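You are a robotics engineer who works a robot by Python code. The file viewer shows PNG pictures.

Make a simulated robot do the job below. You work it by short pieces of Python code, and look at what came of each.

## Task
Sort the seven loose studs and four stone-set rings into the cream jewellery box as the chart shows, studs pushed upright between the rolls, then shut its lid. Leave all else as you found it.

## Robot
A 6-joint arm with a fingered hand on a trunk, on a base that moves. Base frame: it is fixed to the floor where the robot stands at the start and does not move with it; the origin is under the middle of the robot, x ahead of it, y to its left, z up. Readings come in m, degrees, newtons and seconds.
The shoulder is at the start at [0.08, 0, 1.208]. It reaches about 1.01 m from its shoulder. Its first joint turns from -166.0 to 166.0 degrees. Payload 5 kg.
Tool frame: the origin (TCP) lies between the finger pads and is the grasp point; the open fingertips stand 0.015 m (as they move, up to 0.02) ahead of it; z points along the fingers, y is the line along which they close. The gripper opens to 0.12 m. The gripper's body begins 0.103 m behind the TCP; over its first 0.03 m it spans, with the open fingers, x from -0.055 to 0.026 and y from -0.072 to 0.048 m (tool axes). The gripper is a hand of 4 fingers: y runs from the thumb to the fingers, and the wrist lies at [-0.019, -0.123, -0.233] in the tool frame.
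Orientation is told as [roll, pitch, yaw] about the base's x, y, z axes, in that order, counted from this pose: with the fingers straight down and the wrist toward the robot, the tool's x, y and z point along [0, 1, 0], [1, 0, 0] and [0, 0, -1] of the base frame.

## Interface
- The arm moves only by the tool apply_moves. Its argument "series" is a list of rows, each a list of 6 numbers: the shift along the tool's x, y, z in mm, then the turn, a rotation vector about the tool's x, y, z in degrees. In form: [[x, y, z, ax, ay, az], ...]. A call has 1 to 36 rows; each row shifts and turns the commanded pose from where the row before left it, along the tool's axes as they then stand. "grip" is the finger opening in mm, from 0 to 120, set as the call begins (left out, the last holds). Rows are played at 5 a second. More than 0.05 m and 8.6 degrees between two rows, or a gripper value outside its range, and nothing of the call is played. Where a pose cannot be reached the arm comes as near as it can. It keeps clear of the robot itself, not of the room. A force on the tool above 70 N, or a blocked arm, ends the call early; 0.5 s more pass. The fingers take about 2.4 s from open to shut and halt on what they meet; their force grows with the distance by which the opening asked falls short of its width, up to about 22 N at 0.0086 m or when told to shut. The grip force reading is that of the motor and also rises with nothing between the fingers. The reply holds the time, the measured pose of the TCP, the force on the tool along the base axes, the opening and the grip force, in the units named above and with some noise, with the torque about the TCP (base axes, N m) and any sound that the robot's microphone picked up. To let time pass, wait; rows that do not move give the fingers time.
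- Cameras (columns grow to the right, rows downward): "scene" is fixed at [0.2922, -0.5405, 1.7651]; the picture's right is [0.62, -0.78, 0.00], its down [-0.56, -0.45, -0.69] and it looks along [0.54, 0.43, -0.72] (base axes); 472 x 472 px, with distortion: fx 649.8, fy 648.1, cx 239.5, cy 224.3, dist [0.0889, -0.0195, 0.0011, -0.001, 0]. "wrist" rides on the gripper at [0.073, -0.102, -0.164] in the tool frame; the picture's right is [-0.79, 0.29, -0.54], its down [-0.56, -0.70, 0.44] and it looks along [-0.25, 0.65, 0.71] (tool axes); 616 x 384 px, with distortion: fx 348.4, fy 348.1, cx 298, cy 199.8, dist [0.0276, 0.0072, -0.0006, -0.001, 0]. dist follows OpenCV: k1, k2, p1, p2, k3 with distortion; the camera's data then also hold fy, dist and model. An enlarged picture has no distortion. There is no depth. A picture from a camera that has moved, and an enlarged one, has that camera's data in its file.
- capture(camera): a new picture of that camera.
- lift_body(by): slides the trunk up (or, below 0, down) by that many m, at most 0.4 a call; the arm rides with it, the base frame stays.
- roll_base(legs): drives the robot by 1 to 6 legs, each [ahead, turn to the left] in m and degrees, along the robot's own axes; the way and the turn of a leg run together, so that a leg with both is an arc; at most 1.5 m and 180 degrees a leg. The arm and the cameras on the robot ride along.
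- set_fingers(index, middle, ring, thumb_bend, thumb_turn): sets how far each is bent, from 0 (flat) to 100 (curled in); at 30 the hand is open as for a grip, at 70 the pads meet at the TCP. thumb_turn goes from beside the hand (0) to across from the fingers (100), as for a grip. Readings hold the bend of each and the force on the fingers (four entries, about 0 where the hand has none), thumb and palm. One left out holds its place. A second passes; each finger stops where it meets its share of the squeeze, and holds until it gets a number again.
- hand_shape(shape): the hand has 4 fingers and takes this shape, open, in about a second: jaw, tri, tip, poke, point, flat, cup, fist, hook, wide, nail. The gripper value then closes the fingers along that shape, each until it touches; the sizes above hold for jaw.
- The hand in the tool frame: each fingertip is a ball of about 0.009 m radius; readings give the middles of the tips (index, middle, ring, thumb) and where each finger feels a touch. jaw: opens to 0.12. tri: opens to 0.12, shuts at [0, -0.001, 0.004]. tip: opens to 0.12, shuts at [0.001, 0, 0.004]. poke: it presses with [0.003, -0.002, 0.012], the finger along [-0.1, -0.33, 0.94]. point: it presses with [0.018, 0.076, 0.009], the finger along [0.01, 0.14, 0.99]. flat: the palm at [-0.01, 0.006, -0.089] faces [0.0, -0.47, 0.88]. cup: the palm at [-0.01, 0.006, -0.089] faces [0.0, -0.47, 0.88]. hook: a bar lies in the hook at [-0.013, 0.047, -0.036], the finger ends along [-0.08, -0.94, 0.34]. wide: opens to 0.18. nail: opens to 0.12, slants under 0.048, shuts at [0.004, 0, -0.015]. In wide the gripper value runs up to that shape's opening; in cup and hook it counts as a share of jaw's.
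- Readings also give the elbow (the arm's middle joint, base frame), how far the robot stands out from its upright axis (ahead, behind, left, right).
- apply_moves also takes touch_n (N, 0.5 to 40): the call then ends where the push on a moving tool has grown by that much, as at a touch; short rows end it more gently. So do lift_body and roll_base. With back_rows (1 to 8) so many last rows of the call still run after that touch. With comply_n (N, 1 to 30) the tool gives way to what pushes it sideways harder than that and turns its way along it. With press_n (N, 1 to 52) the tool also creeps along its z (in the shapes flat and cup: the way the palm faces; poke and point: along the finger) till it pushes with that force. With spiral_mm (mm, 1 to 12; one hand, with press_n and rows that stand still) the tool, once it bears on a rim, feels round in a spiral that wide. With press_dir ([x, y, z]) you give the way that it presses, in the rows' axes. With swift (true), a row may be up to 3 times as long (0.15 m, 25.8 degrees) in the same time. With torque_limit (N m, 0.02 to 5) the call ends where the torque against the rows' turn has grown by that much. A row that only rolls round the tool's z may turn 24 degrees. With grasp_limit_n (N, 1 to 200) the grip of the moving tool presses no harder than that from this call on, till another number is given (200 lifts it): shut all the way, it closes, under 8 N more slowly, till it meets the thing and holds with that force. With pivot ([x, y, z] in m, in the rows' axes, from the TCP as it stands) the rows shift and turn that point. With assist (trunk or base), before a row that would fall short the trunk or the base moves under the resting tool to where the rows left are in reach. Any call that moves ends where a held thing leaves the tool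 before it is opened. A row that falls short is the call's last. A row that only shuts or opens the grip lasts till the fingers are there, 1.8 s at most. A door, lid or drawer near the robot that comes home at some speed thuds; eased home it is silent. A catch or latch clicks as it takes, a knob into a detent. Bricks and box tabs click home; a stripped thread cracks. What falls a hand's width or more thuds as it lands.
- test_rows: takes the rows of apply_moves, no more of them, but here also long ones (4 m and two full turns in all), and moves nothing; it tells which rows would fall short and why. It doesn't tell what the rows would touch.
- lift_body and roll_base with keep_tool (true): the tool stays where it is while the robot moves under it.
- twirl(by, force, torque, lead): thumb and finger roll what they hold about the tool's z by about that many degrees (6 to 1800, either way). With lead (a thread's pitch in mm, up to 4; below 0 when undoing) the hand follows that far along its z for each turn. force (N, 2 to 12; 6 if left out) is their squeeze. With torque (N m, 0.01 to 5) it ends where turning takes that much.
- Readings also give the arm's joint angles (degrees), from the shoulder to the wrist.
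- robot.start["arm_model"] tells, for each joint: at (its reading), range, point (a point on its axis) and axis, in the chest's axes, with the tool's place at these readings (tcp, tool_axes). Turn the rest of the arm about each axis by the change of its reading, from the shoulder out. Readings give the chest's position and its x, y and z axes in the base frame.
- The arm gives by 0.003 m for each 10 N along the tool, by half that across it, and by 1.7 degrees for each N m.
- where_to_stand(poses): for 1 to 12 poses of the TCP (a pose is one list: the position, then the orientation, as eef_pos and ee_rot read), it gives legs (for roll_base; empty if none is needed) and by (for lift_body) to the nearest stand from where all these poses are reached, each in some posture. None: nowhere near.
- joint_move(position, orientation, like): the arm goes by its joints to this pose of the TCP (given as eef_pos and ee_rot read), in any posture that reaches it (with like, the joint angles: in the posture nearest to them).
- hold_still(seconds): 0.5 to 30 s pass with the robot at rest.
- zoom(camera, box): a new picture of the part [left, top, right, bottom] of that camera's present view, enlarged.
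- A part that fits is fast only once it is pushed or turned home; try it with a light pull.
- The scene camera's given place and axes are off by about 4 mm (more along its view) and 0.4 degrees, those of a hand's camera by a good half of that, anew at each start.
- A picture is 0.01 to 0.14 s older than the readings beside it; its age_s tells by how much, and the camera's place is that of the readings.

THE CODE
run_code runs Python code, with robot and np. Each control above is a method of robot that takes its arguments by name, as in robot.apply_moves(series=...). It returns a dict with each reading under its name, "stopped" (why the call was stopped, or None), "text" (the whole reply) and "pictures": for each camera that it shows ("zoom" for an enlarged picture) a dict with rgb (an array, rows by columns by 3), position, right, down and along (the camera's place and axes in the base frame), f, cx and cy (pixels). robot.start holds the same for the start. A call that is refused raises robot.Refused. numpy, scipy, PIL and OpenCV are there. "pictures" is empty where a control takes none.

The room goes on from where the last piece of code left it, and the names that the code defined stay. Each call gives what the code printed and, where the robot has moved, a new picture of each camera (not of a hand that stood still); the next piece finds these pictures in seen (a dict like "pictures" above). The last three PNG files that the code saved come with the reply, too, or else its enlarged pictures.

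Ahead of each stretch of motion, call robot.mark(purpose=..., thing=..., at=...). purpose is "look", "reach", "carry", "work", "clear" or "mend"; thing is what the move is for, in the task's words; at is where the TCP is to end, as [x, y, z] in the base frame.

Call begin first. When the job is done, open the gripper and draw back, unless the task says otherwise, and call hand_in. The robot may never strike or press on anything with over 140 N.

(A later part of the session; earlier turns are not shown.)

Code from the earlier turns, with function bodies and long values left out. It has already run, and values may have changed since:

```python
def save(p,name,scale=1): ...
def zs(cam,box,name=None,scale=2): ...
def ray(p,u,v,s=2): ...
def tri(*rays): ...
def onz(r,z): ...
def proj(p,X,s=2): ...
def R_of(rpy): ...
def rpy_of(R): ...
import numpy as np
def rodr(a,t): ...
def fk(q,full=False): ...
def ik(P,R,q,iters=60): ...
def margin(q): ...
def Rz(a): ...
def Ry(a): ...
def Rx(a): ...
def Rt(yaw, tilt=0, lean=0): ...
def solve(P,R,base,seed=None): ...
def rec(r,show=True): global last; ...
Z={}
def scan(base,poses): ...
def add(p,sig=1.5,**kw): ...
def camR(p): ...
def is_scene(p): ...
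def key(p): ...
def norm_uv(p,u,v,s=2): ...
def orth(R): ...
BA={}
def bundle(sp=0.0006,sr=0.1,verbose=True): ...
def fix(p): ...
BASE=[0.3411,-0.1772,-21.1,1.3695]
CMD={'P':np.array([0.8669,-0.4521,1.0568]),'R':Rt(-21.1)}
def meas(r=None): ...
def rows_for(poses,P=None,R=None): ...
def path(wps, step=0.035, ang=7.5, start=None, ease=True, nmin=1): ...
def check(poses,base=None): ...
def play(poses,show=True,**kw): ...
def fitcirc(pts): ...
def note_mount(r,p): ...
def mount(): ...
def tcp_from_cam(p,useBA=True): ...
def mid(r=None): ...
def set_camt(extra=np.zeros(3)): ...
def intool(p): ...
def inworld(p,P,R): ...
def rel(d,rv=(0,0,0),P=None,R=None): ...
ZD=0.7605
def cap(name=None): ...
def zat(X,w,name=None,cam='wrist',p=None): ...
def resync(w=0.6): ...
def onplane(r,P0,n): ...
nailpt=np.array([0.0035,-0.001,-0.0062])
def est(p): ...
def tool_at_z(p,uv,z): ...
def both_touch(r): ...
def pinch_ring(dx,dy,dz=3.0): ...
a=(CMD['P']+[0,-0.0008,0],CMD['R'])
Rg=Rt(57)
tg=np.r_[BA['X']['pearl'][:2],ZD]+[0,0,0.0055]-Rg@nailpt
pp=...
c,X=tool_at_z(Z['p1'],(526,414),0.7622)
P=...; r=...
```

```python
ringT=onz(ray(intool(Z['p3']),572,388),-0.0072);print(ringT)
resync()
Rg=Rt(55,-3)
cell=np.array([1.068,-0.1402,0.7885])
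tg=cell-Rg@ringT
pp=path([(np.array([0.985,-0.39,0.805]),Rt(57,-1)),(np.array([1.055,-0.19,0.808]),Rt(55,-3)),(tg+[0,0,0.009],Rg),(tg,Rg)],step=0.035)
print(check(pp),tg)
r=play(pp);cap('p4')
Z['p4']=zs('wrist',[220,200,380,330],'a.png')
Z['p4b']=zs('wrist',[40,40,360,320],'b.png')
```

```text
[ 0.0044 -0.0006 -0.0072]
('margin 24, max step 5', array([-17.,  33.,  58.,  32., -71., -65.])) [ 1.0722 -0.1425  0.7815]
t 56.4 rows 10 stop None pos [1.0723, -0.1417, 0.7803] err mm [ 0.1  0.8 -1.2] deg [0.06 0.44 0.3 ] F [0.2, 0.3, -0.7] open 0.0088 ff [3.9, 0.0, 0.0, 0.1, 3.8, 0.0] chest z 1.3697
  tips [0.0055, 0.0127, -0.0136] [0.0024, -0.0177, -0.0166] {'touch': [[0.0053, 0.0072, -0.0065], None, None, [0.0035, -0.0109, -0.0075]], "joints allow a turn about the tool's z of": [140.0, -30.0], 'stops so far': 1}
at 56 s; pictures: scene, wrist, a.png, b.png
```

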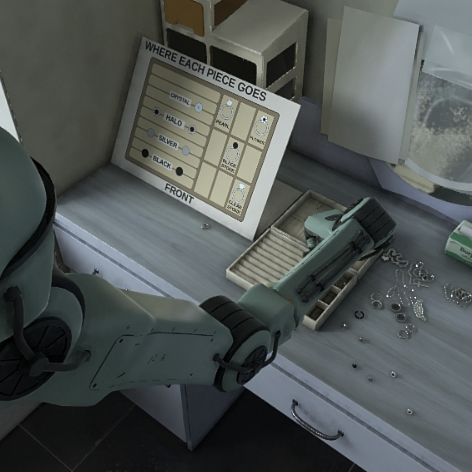

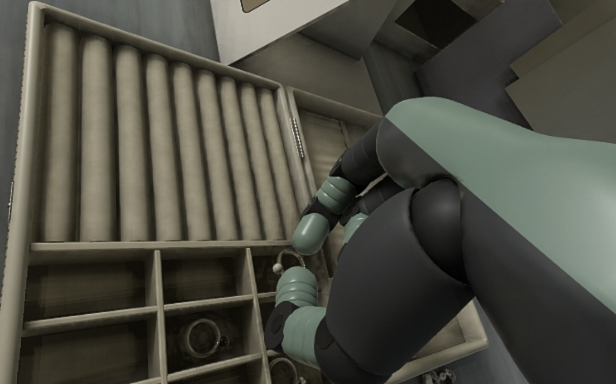

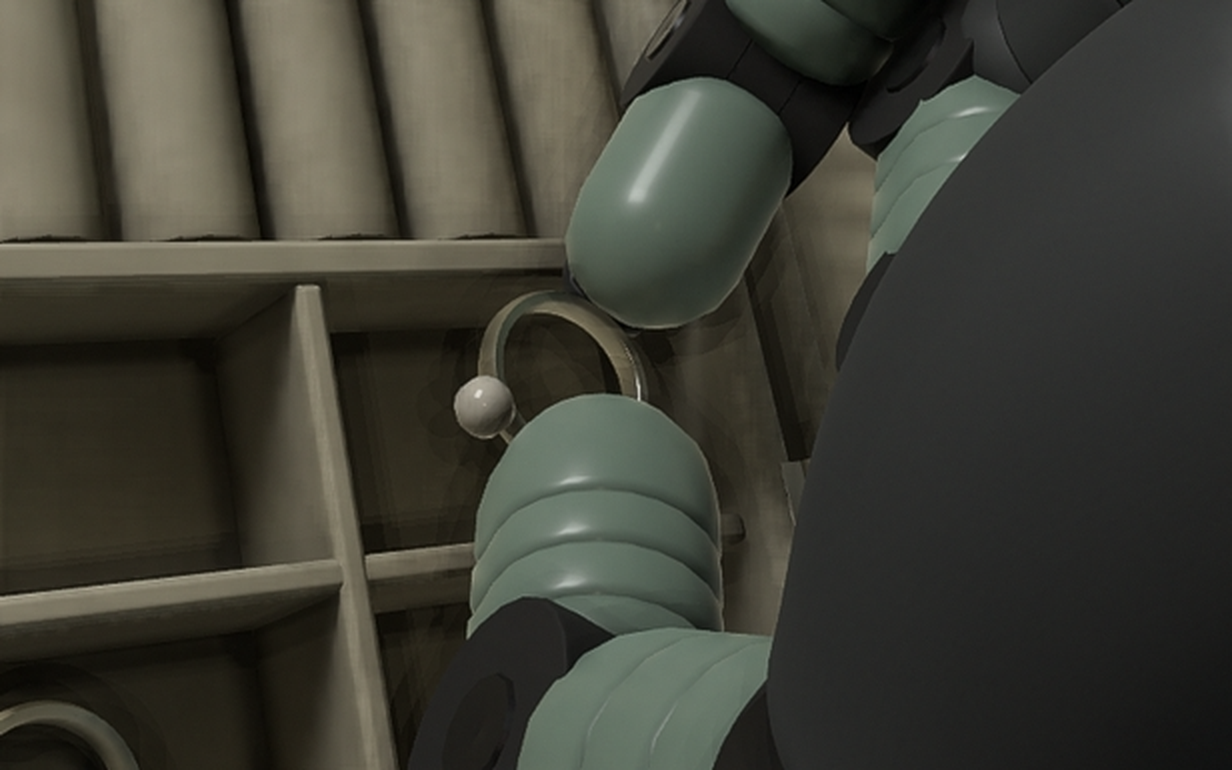

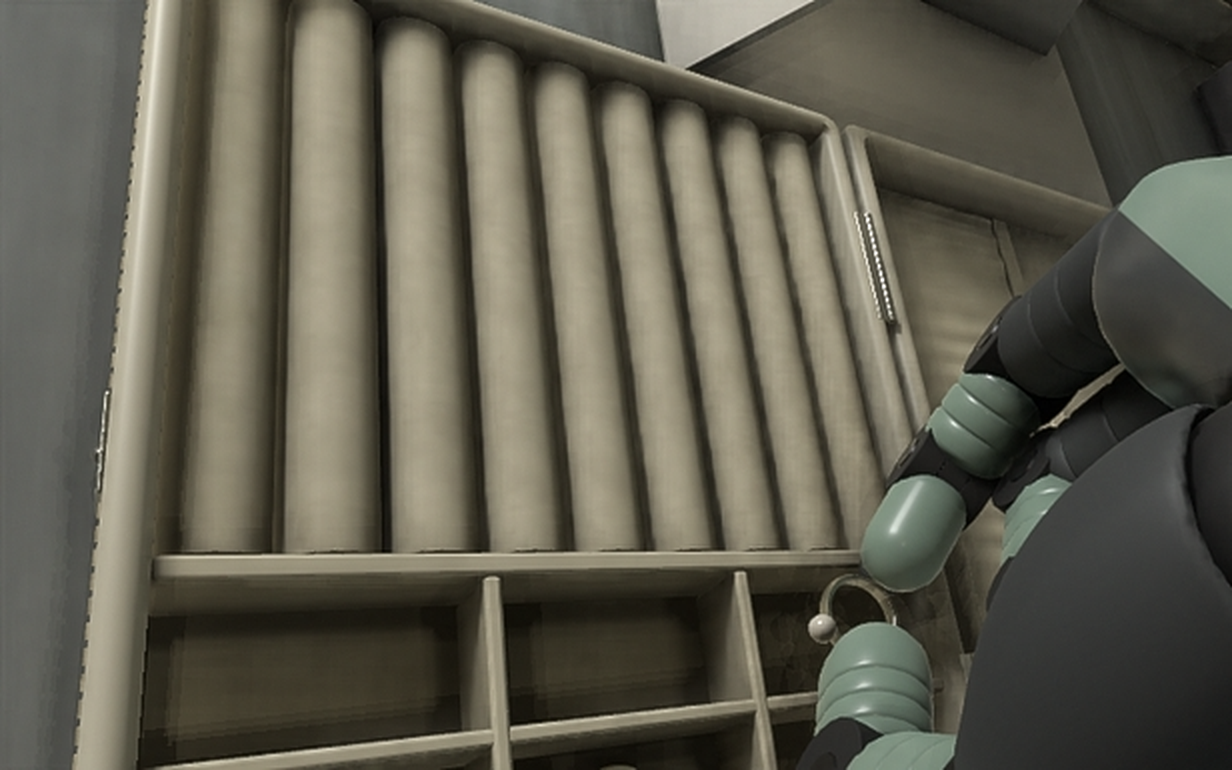

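```python
Z['p4_g']=zs('wrist',[30,175,160,256],'a.png')
Z['p4_g2']=zs('wrist',[20,0,220,125],'b.png')
add(Z['p4b'],2,divfront=(155,566),div2=(491,579),div1=(740,574),x21=(501,735),x11=(760,705),BLtop_in=(829,125),hingeL=(862,213))
add(Z['p4'],3,div1=(308,288),x11=(353,568))
add(Z['p1_thin'],4,thin=(707,386),plate=(539,446),tstone=(551,264))
add(Z['f1_thin'],4,thin=(604,461),tstone=(470,345))
add(Z['a2_clear'],4,thin=(541,316),tstone=(420,421),plate=(628,548))
bundle(verbose=False);set_camt()
Pc,Rc=tcp_from_cam(Z['p4']);ringT=onz(ray(intool(Z['p4']),565,384),-0.0072)
print('ring',Pc+Rc@ringT,'div',onz(ray(fix(Z['p4']),560,268),0.784),onz(ray(fix(Z['p4']),470,543),0.783))
for k in ['thin','plate','tstone','x11','div1','divfront','divback','FLtop_in','BLtop_in']: print(k,BA['X'][k],BA['sd'][k]*1e3)
```

```text
mount [ 0.56  0.87  0.62 -0.18 -0.07 -0.05] +- [0.83 0.93 0.67 0.1  0.11 0.08]
scene [ 1.2  -5.58  5.76  0.58  0.36  0.04] +- [3.63 3.81 2.01 0.17 0.16 0.12]
rms 0.446921066792117
ring [ 1.0666 -0.1382  0.787 ] div [ 1.071  -0.1258  0.784 ] [ 1.0557 -0.1513  0.783 ]
thin [ 1.0875 -0.2601  0.7614] [1.0354 0.9654 0.7075]
plate [ 1.0707 -0.2704  0.7623] [0.9799 0.9416 0.6597]
tstone [ 1.0761 -0.2562  0.7628] [1.0144 0.9696 0.6953]
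x11 [ 1.0433 -0.1525  0.7829] [0.8085 0.9079 0.8172]
div1 [ 1.0433 -0.1272  0.7824] [0.802  0.9321 0.8211]
divfront [ 0.9518 -0.1252  0.7836] [0.6777 0.8471 0.7329]
divback [ 1.0883 -0.1234  0.7823] [1.0656 1.0167 0.9137]
FLtop_in [ 0.9497 -0.0049  0.7856] [0.7635 0.8362 0.8526]
BLtop_in [ 1.0883 -0.0033  0.7861] [0.9995 0.9829 0.9344]
at 56 s; pictures: a.png, b.png
```

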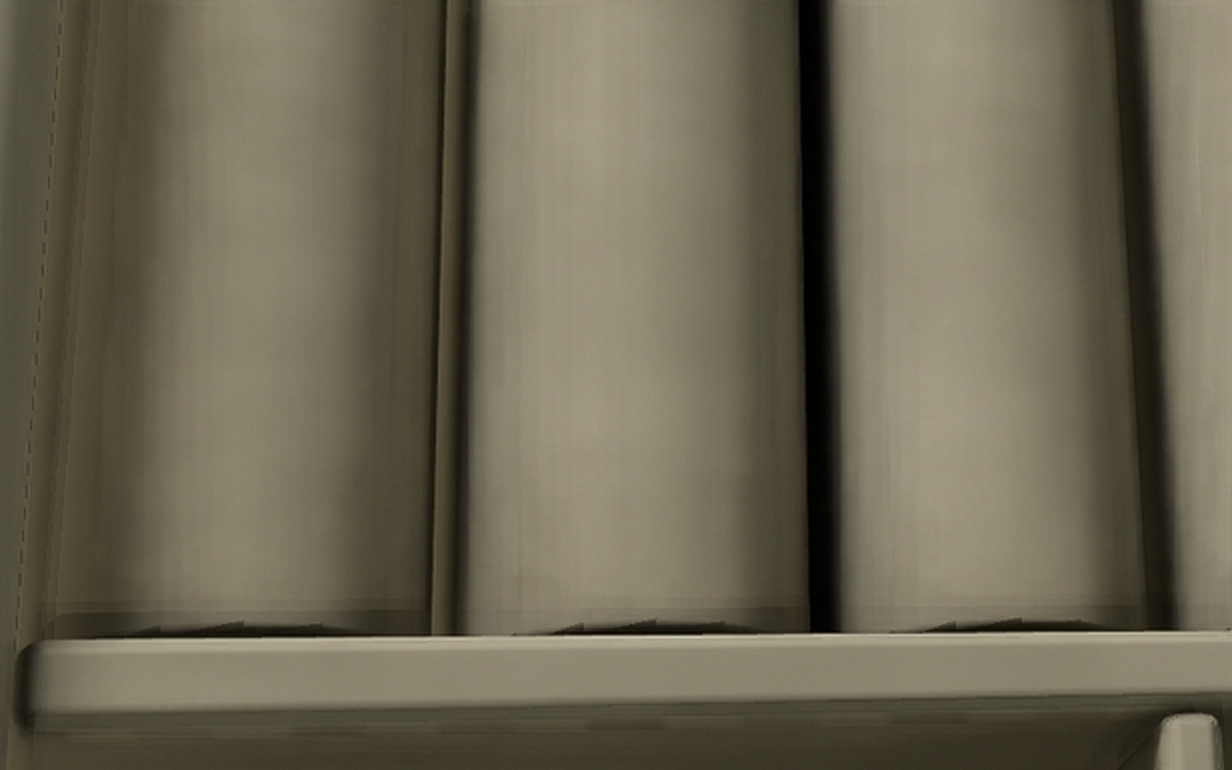

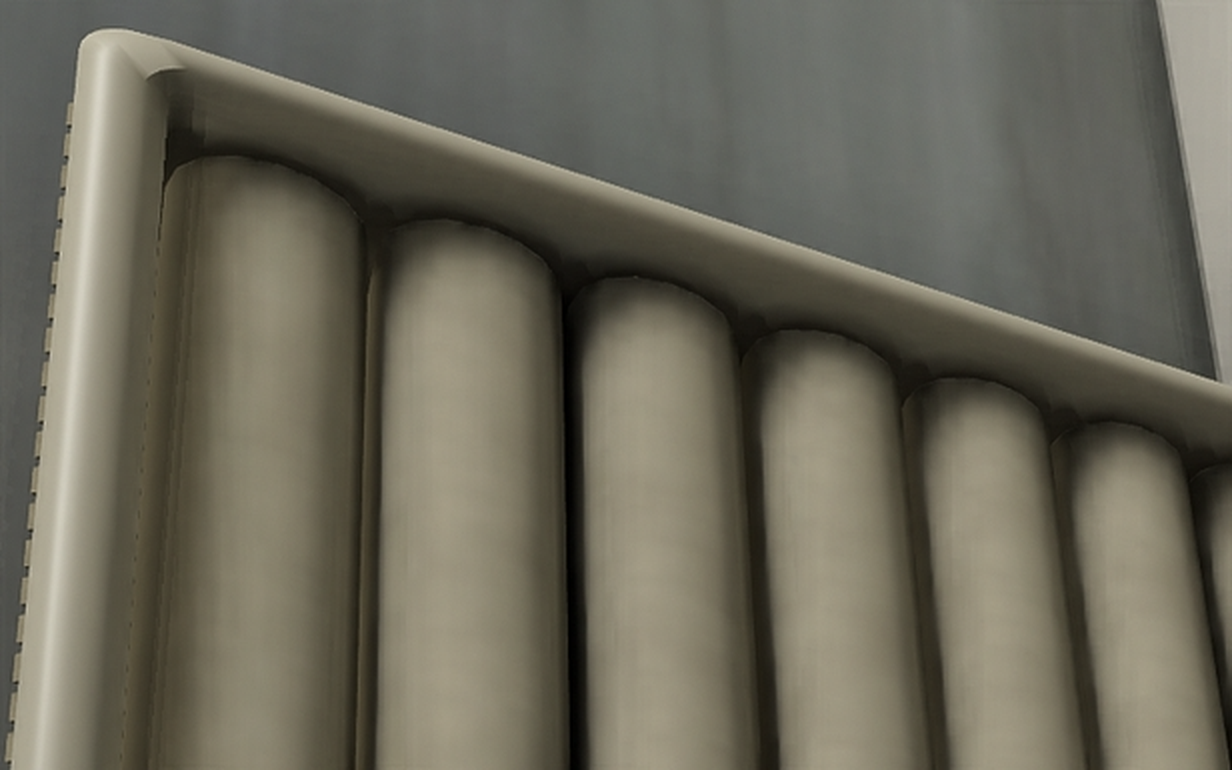

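```python
robot.mark(purpose='clear',thing='pearl ring',at=[1.072,-0.142,0.78])
a=(CMD['P']+[0,-0.0003,0],CMD['R'])
r=play([a,a,a],grip=20)
Z['p5']=zs('wrist',[220,200,380,330],'a.png')
p=fix(Z['p1b']);print('wall foot',onz(ray(p,956,193),ZD),onz(ray(p,1130,282),ZD),onz(ray(p,520,20),ZD))
print('chain',onz(ray(fix(Z['a2_clear']),870,198),ZD+0.0005))
for yw in (-40,-50,-60):
    Rg=Rt(yw);tg=np.r_[BA['X']['thin'][:2],ZD]-Rg@nailpt
    print(yw,solve(tg,Rg,BASE))
```

```text
t 57.9 rows 3 stop None pos [1.0718, -0.1426, 0.7809] err mm [-0.4  0.2 -0.6] deg [0.06 0.44 0.2 ] F [-0.4, -0.7, 0.4] open 0.0212 ff [0.1, 0.0, 0.0, 0.0, 0.0, 0.1] chest z 1.3697
  tips [0.004, 0.02, -0.0151] [0.003, -0.0202, -0.0161] {'mean force': [0.07, 0.0, 0.09], "joints allow a turn about the tool's z of": [140.0, -30.0], 'stops so far': 1}
wall foot [ 1.1021 -0.2054  0.7605] [ 1.1868 -0.2133  0.7605] [ 0.9515 -0.2118  0.7605]
chain [ 1.104  -0.2755  0.761 ]
-40 [-21.7825  27.8016   0.      61.9501 -26.2202 -62.6164  47.2338]
-50 [-23.5425  30.172    0.      57.9629 -31.2508 -66.8746  59.491 ]
-60 [-24.9745  33.3882   0.      52.3884 -34.8192 -71.1434  71.1138]
at 58 s; pictures: scene, wrist, a.png
```

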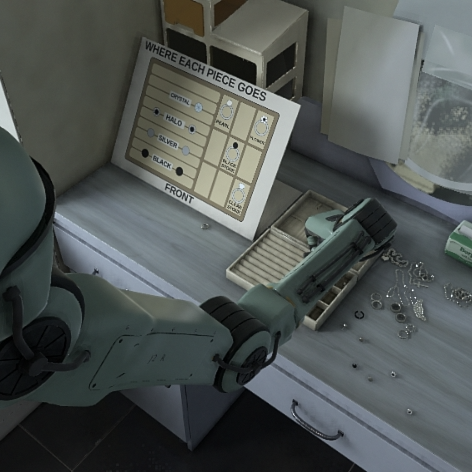

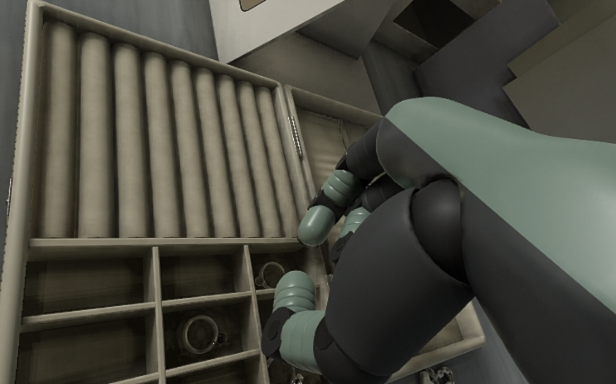

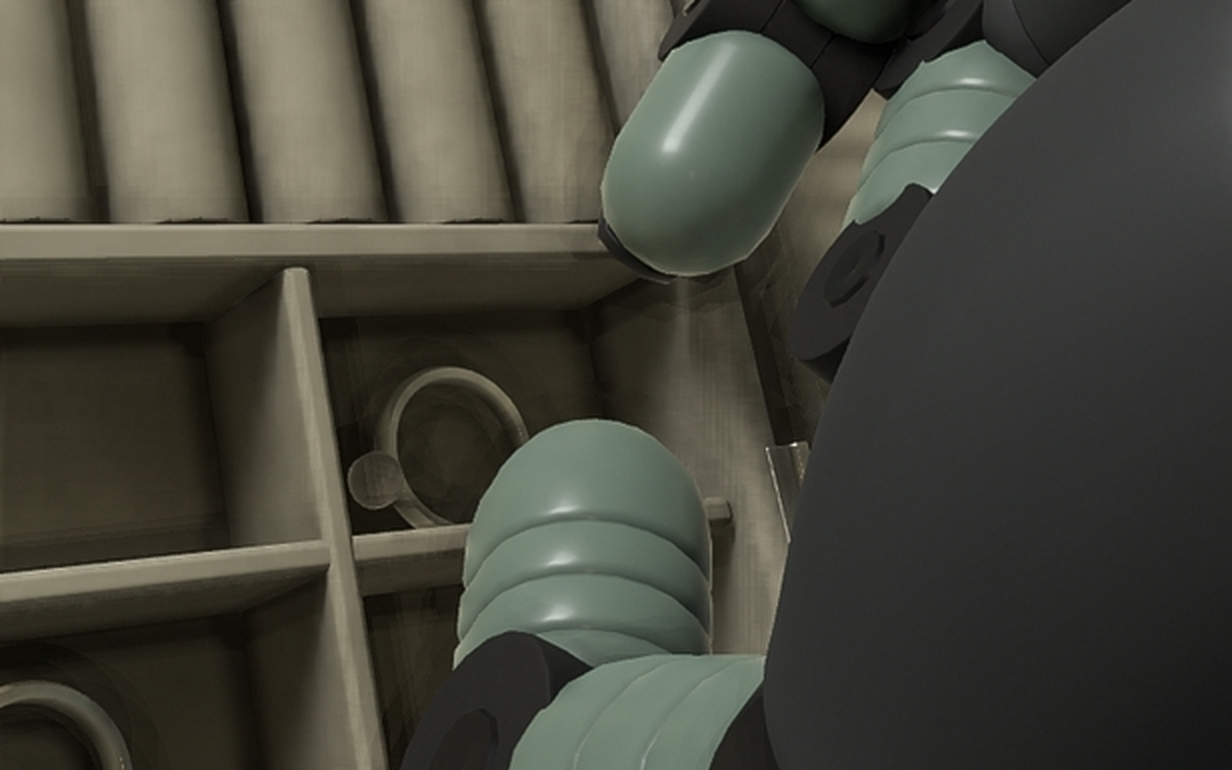

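```python
resync()
Rg=Rt(-52)
tg=np.r_[BA['X']['thin'][:2],ZD]+[0,0,0.009]-Rg@np.array([0.003,-0.0015,-0.0062])
P=CMD['P']
pp=path([(P+[0.001,-0.012,0.022],Rt(42,-2)),(np.array([1.083,-0.24,0.808]),Rt(-30)),(tg+[0,0,0.022],Rt(-50)),(tg,Rg)],step=0.03,ang=7.6)
print(check(pp),tg,len(pp))
robot.mark(purpose='reach',thing='clear stone ring',at=[round(float(v),4) for v in tg])
r=play(pp,grip=17);cap('t1')
Z['t1']=zs('wrist',[220,200,380,330],'a.png')
Z['t1s']=zs('scene',[330,250,410,330],'b.png')
```

```text
('margin 44, max step 10', array([-24.,  31.,  59., -32., -69.,  61.])) [ 1.0861 -0.2631  0.7633] 15
t 61.4 rows 15 stop None pos [1.0851, -0.2629, 0.7634] err mm [-1.   0.2  0.1] deg [ 0.2 -0.1 -0.1] F [-0.3, -0.7, -0.2] open 0.0167 ff [0.0, 0.0, 0.0, 0.1, 0.0, 0.0] chest z 1.3697
  tips [0.0042, 0.0182, -0.0136] [0.003, -0.0185, -0.0153] {"joints allow a turn about the tool's z of": [30.0, -110.0], 'stops so far': 1}
at 61 s; pictures: scene, wrist, a.png, b.png
```

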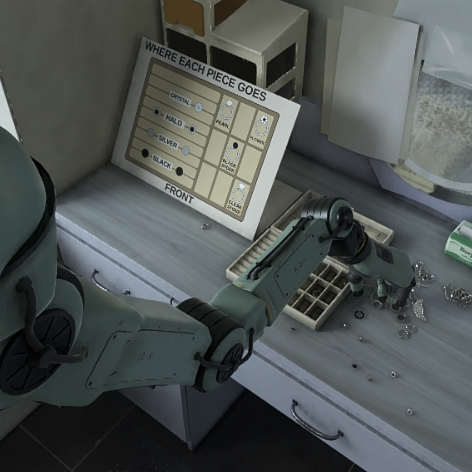

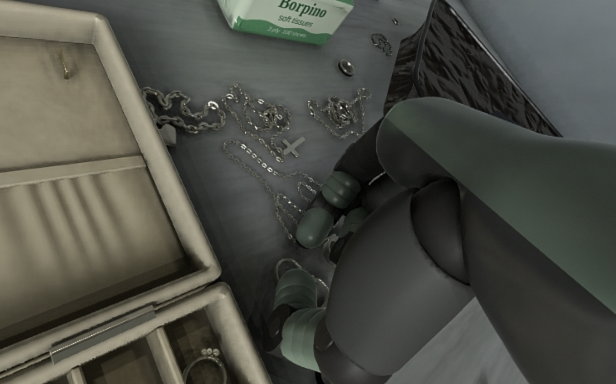

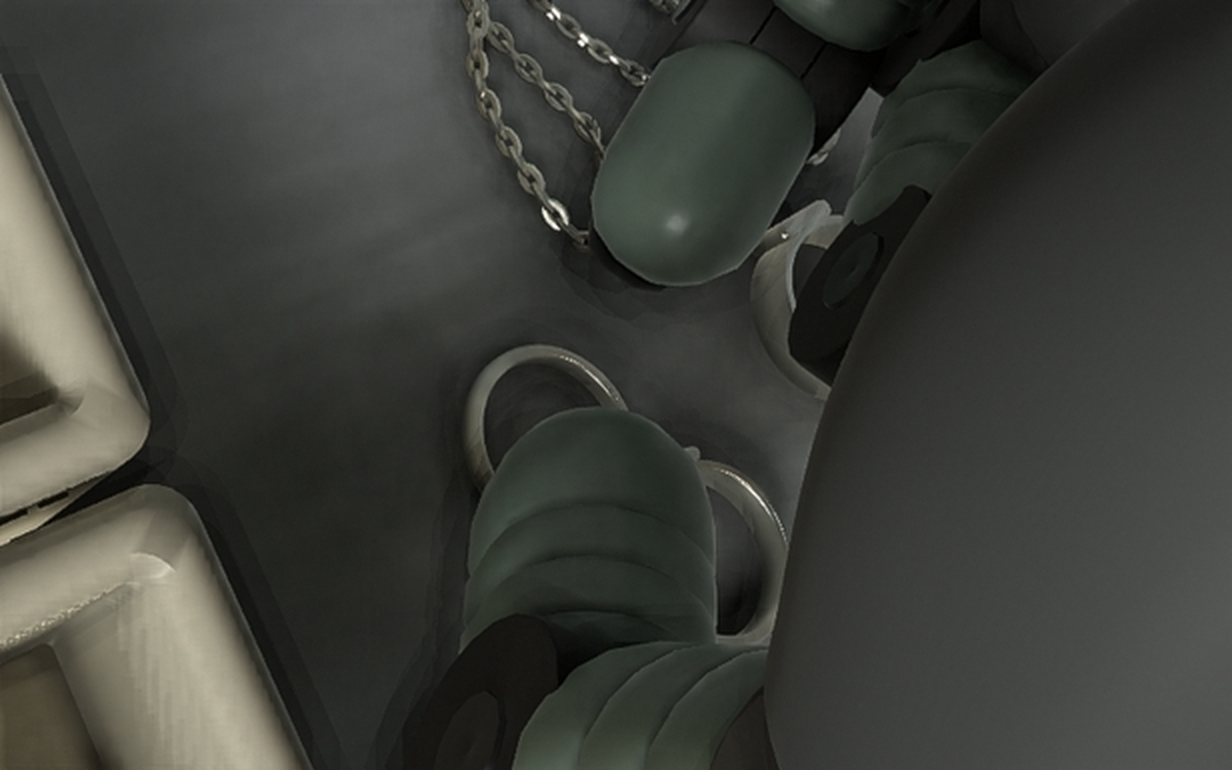

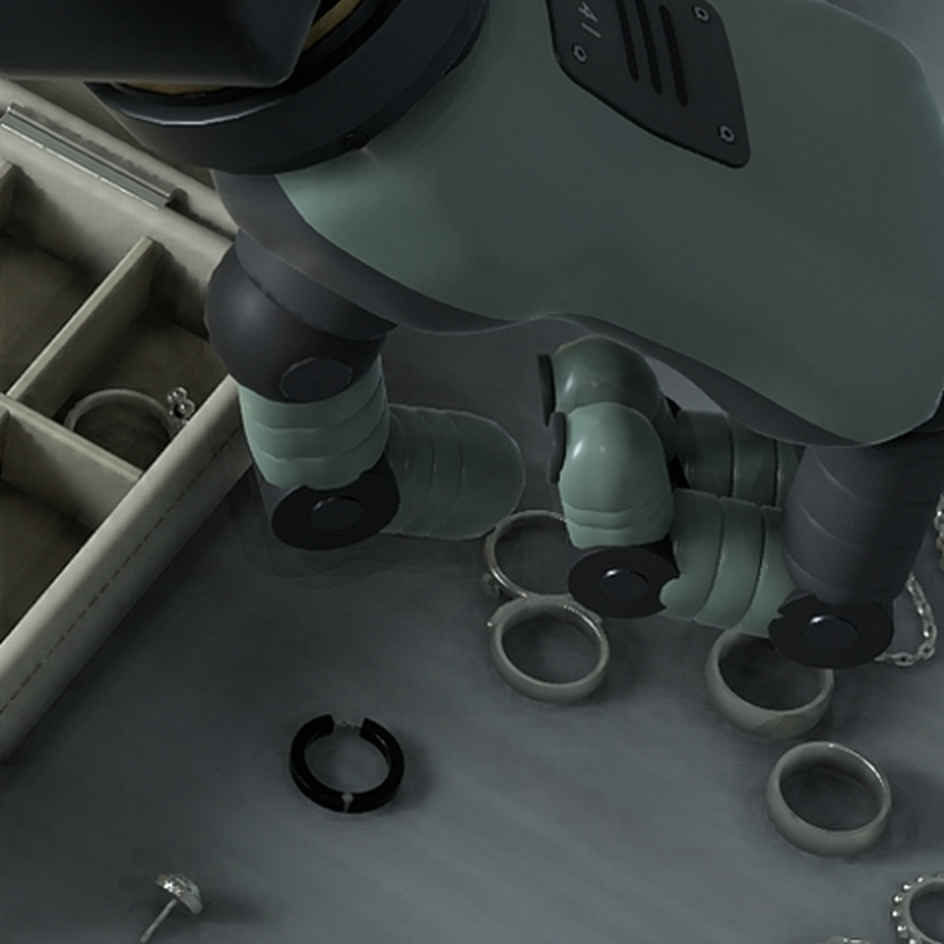

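```python
Z['t1_far']=zs('wrist',[335,5,435,68],'a.png')
Z['t1_ring']=zs('wrist',[255,235,345,300],'b.png')
c,X=tool_at_z(Z['t1'],(550,436),0.7616);print(c,X,mid())
P,R=est(Z['t1']);ps=fix(Z['t1s'])
for nm,uv,x in [('thumb IP',(338,511),0.003-0.012),('ring DIP',(623,582),-0.033-0.010),('ring PIP',(835,628),-0.036-0.011),('thumb MCP',(315,378),-0.012)]:
    X=onplane(ray(ps,*uv),P+R@[x,0,0],R[:,0]);print(nm,R.T@(X-P),X)
for i in range(4): print(proj(ps,P+R@np.array(last['fingertips'][i])))
```

```text
[ 0.0012 -0.0006  0.0022] [ 1.0865 -0.261   0.7616] [ 0.0036 -0.0001 -0.0144]
thumb IP [-0.009  -0.0397 -0.0241] [ 1.0543 -0.2364  0.7879]
ring DIP [-0.043  -0.0028 -0.0496] [ 1.0502 -0.2866  0.8132]
ring PIP [-0.047   0.0309 -0.0434] [ 1.0678 -0.3155  0.8069]
thumb MCP [-0.012  -0.0488 -0.0616] [ 1.0463 -0.2312  0.8253]
[672.0014 489.5057]
[583.9197 408.0146]
[595.2338 474.3004]
[451.112  487.5387]
at 61 s; pictures: a.png, b.png
```

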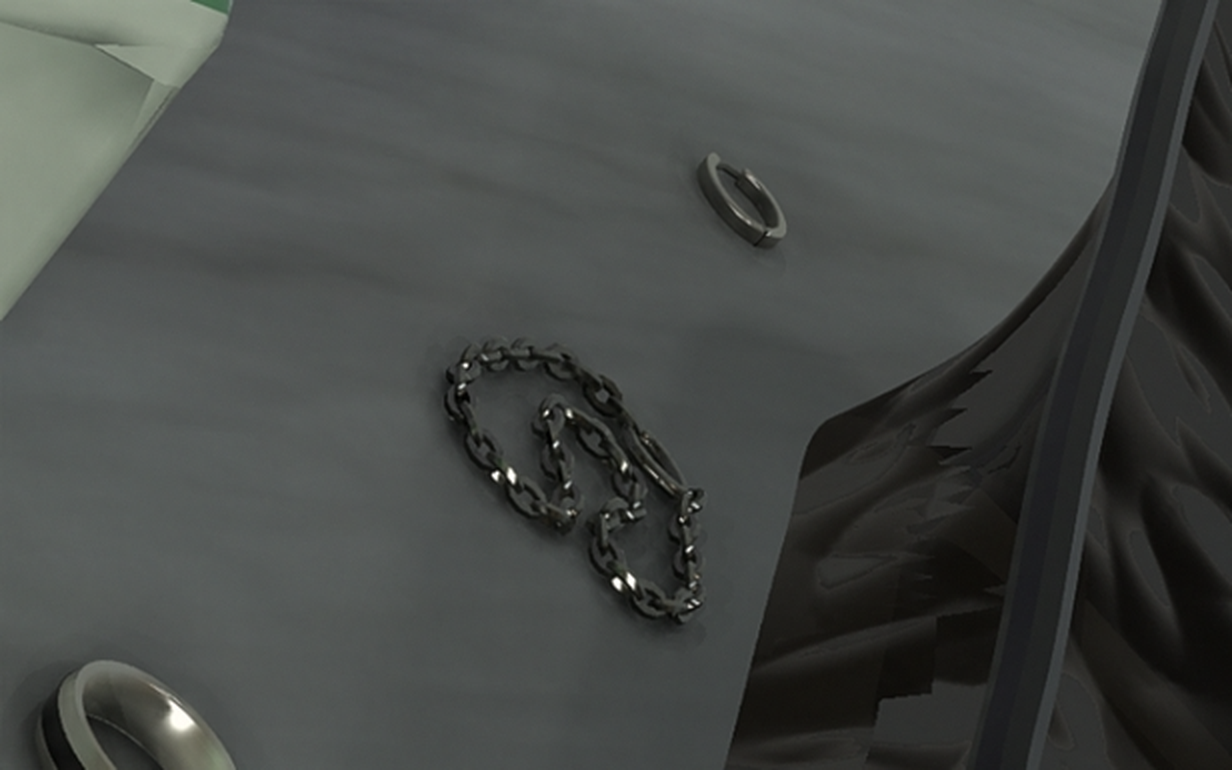

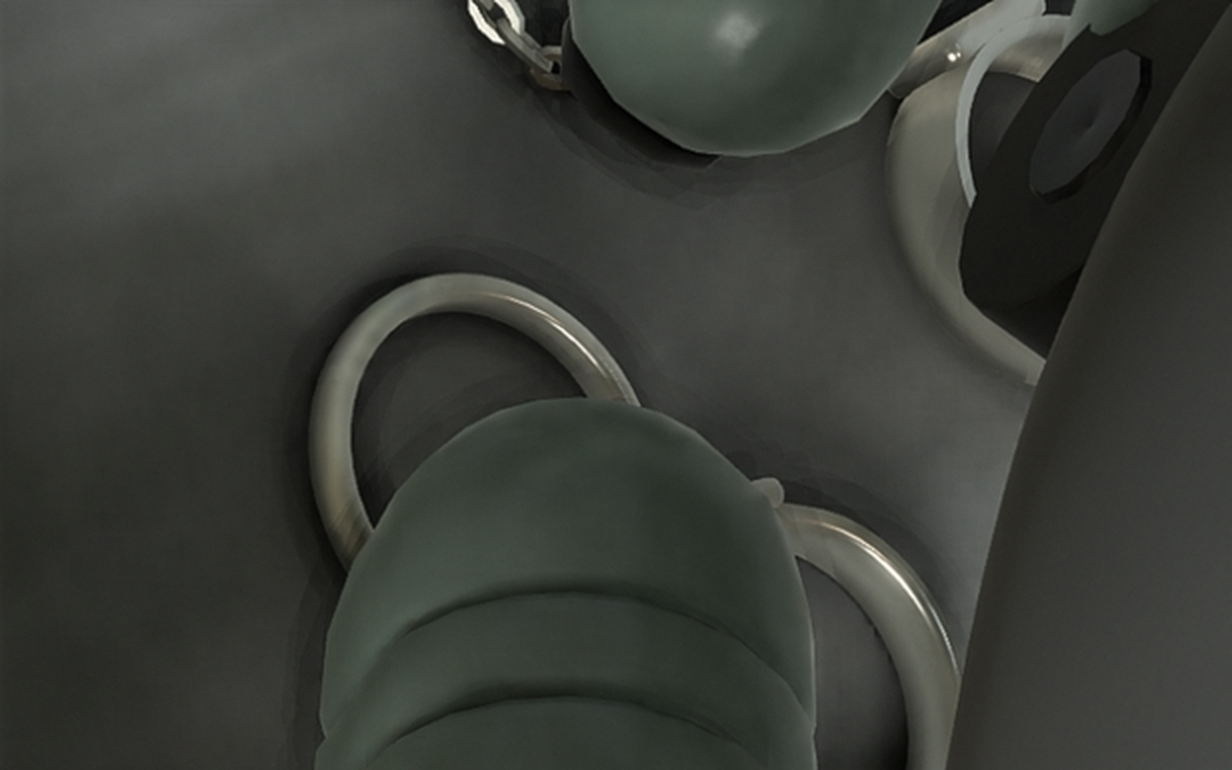

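```python
CMD['P'],CMD['R']=est(Z['t1'])
a=rel([-1.2,-0.2,4.0]);CMD['P']=CMD['P']
b=rel([-1.2,-0.2,6.5])
r=play([a,b,b,b,b],press_n=3)
Z['t2']=zs('wrist',[255,235,345,300],'a.png')
print(both_touch(r))
```

```text
t 62.5 rows 5 stop None pos [1.0847, -0.264, 0.7565] err mm [-0.2 -1.3 -0.7] deg [-0.06 -0.04  0.2 ] F [-1.1, 0.6, 4.2] open 0.0174 ff [0.0, 0.1, 0.1, 0.0, 3.8, 0.0] chest z 1.3697
  tips [0.0042, 0.0182, -0.0136] [0.0032, -0.0182, -0.0172] {'mean force': [-0.38, 0.43, 4.11], 'touch': [None, None, None, [-0.0021, -0.0101, -0.0065]], "joints allow a turn about the tool's z of": [30.0, -110.0], 'stops so far': 1}
True
at 63 s; pictures: scene, wrist, a.png
```

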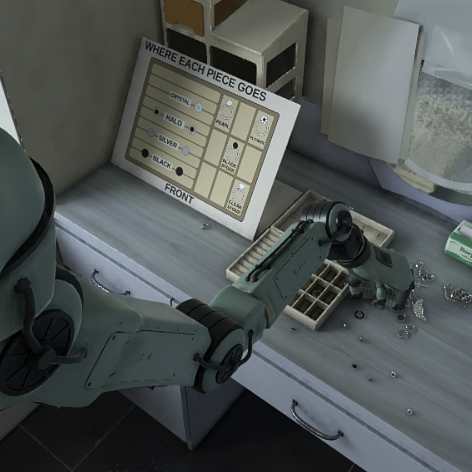

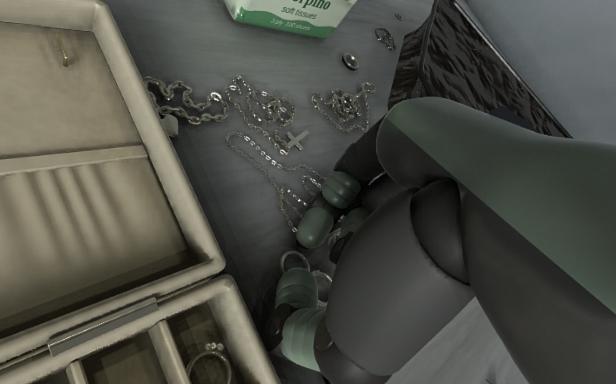

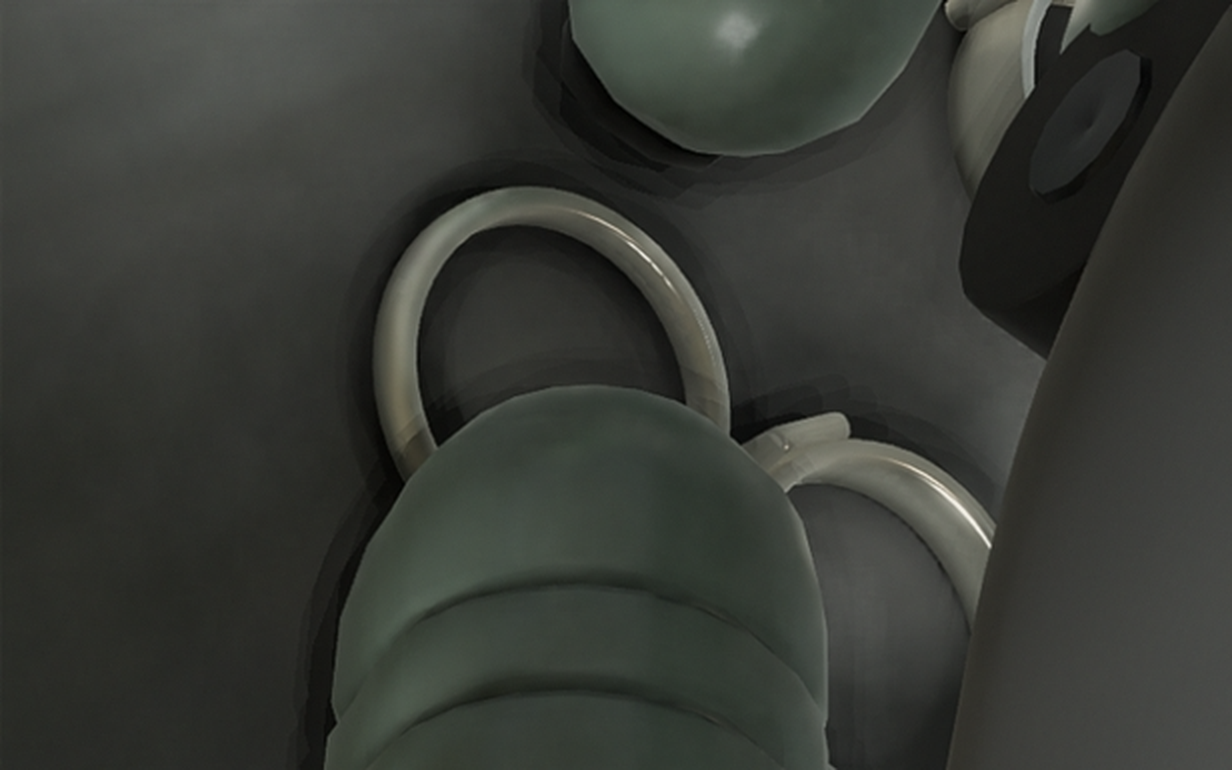

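```python
c,X=tool_at_z(Z['t2'],(552,378),0.7616);print(c,X)
robot.mark(purpose='mend',thing='clear stone ring',at=[1.0848,-0.2625,0.7548])
a=rel([0.3,-0.5,-2.0]);b=rel([0.8,-1.5,-1.5])
r=play([a,b],grip=21)
b=rel([0,0,2.5])
r=play([b,b,b,b],press_n=3)
Z['t3']=zs('wrist',[255,235,345,300],'a.png')
```

```text
[ 0.0023  0.0007 -0.005 ] [ 1.0868 -0.2624  0.7616]
t 63.4 rows 2 stop None pos [1.0845, -0.2629, 0.7569] err mm [ 0.1 -0.6 -1.1] deg [-0.06 -0.04  0.2 ] F [-0.9, -0.9, -0.5] open 0.0215 ff [0.1, 0.0, 0.0, 0.0, 0.0, 0.0] chest z 1.3696
  tips [0.004, 0.0202, -0.0134] [0.0034, -0.0207, -0.0171] {"joints allow a turn about the tool's z of": [30.0, -110.0], 'stops so far': 1}
t 64.3 rows 4 stop None pos [1.0848, -0.2645, 0.7533] err mm [ 0.4 -2.2 -2.2] deg [-0.07 -0.18  0.2 ] F [-0.2, -1.4, 3.2] open 0.022 ff [1.8, 0.0, 0.0, 0.1, 0.0, 0.0] chest z 1.3697
  tips [0.0039, 0.0196, -0.0148] [0.0028, -0.0212, -0.0164] {'mean force': [-0.26, -0.6, 2.53], 'touch': [[0.0085, 0.0143, -0.0058], None, None, None], "joints allow a turn about the tool's z of": [30.0, -110.0], 'stops so far': 1}
at 64 s; pictures: scene, wrist, a.png
```

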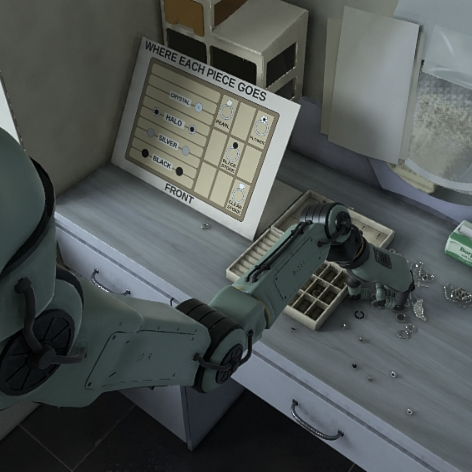

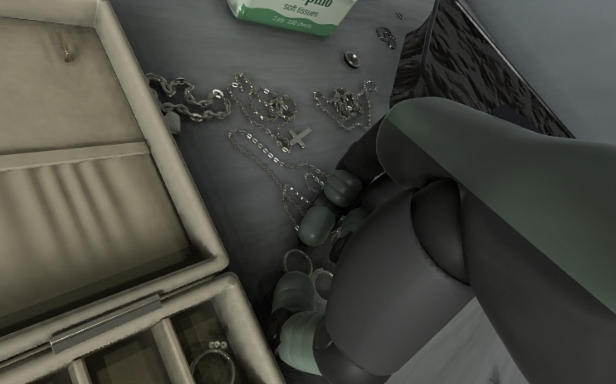

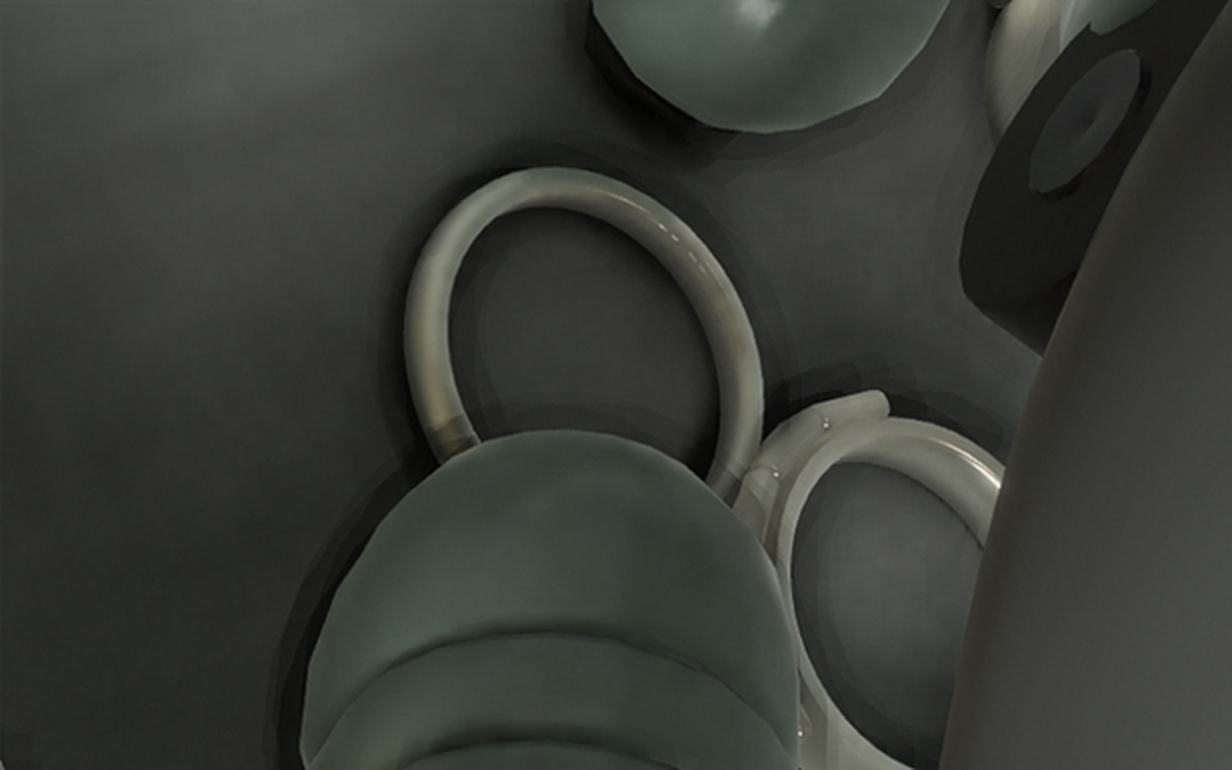

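```python
robot.mark(purpose='reach',thing='clear stone ring',at=[1.0848,-0.2635,0.754])
a=(CMD['P'].copy(),CMD['R'].copy())
r=play([a]*6,grip=0,grasp_limit_n=5,press_n=3)
Z['t4']=zs('wrist',[255,235,345,300],'a.png')
if r['finger forces'][4]>2 and r['opening']>0.005:
    robot.mark(purpose='carry',thing='clear stone ring',at=[0.974,-0.196,0.783])
    P=CMD['P'].copy()
    r=play([(P+[0,0,0.008*i],CMD['R']) for i in (1,2,3,4)]);cap('t5')
    Z['t5']=zs('wrist',[220,200,380,330],'b.png')
    Z['t5s']=zs('scene',[330,250,410,330],'c.png')
```

```text
t 66.3 rows 6 stop None pos [1.0848, -0.2645, 0.7532] err mm [ 0.   0.  -0.1] deg [-0.07 -0.18  0.2 ] F [1.4, -1.8, 3.9] open 0.0125 ff [5.1, 0.0, 0.1, 0.0, 4.3, 0.1] chest z 1.3697
  tips [0.0048, 0.0141, -0.0151] [0.0035, -0.0185, -0.0157] {'mean force': [0.3, -1.01, 2.95], 'touch': [[0.0008, 0.0086, -0.0071], None, None, [-0.0007, -0.0106, -0.0065]], "joints allow a turn about the tool's z of": [30.0, -110.0], 'stops so far': 1}
t 67.5 rows 4 stop None pos [1.0834, -0.2632, 0.7865] err mm [-1.4  1.3  1.3] deg [-0.06 -0.04  0.2 ] F [-1.1, 0.0, -0.1] open 0.0119 ff [4.2, 0.1, 0.0, 0.1, 4.3, 0.0] chest z 1.3697
  tips [0.0055, 0.0147, -0.0137] [0.0035, -0.0185, -0.0157] {'touch': [[-0.0016, 0.0076, -0.0076], None, None, [-0.0006, -0.0108, -0.0071]], "joints allow a turn about the tool's z of": [40.0, -110.0], 'stops so far': 1}
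at 68 s; pictures: scene, wrist, a.png, b.png, c.png
```

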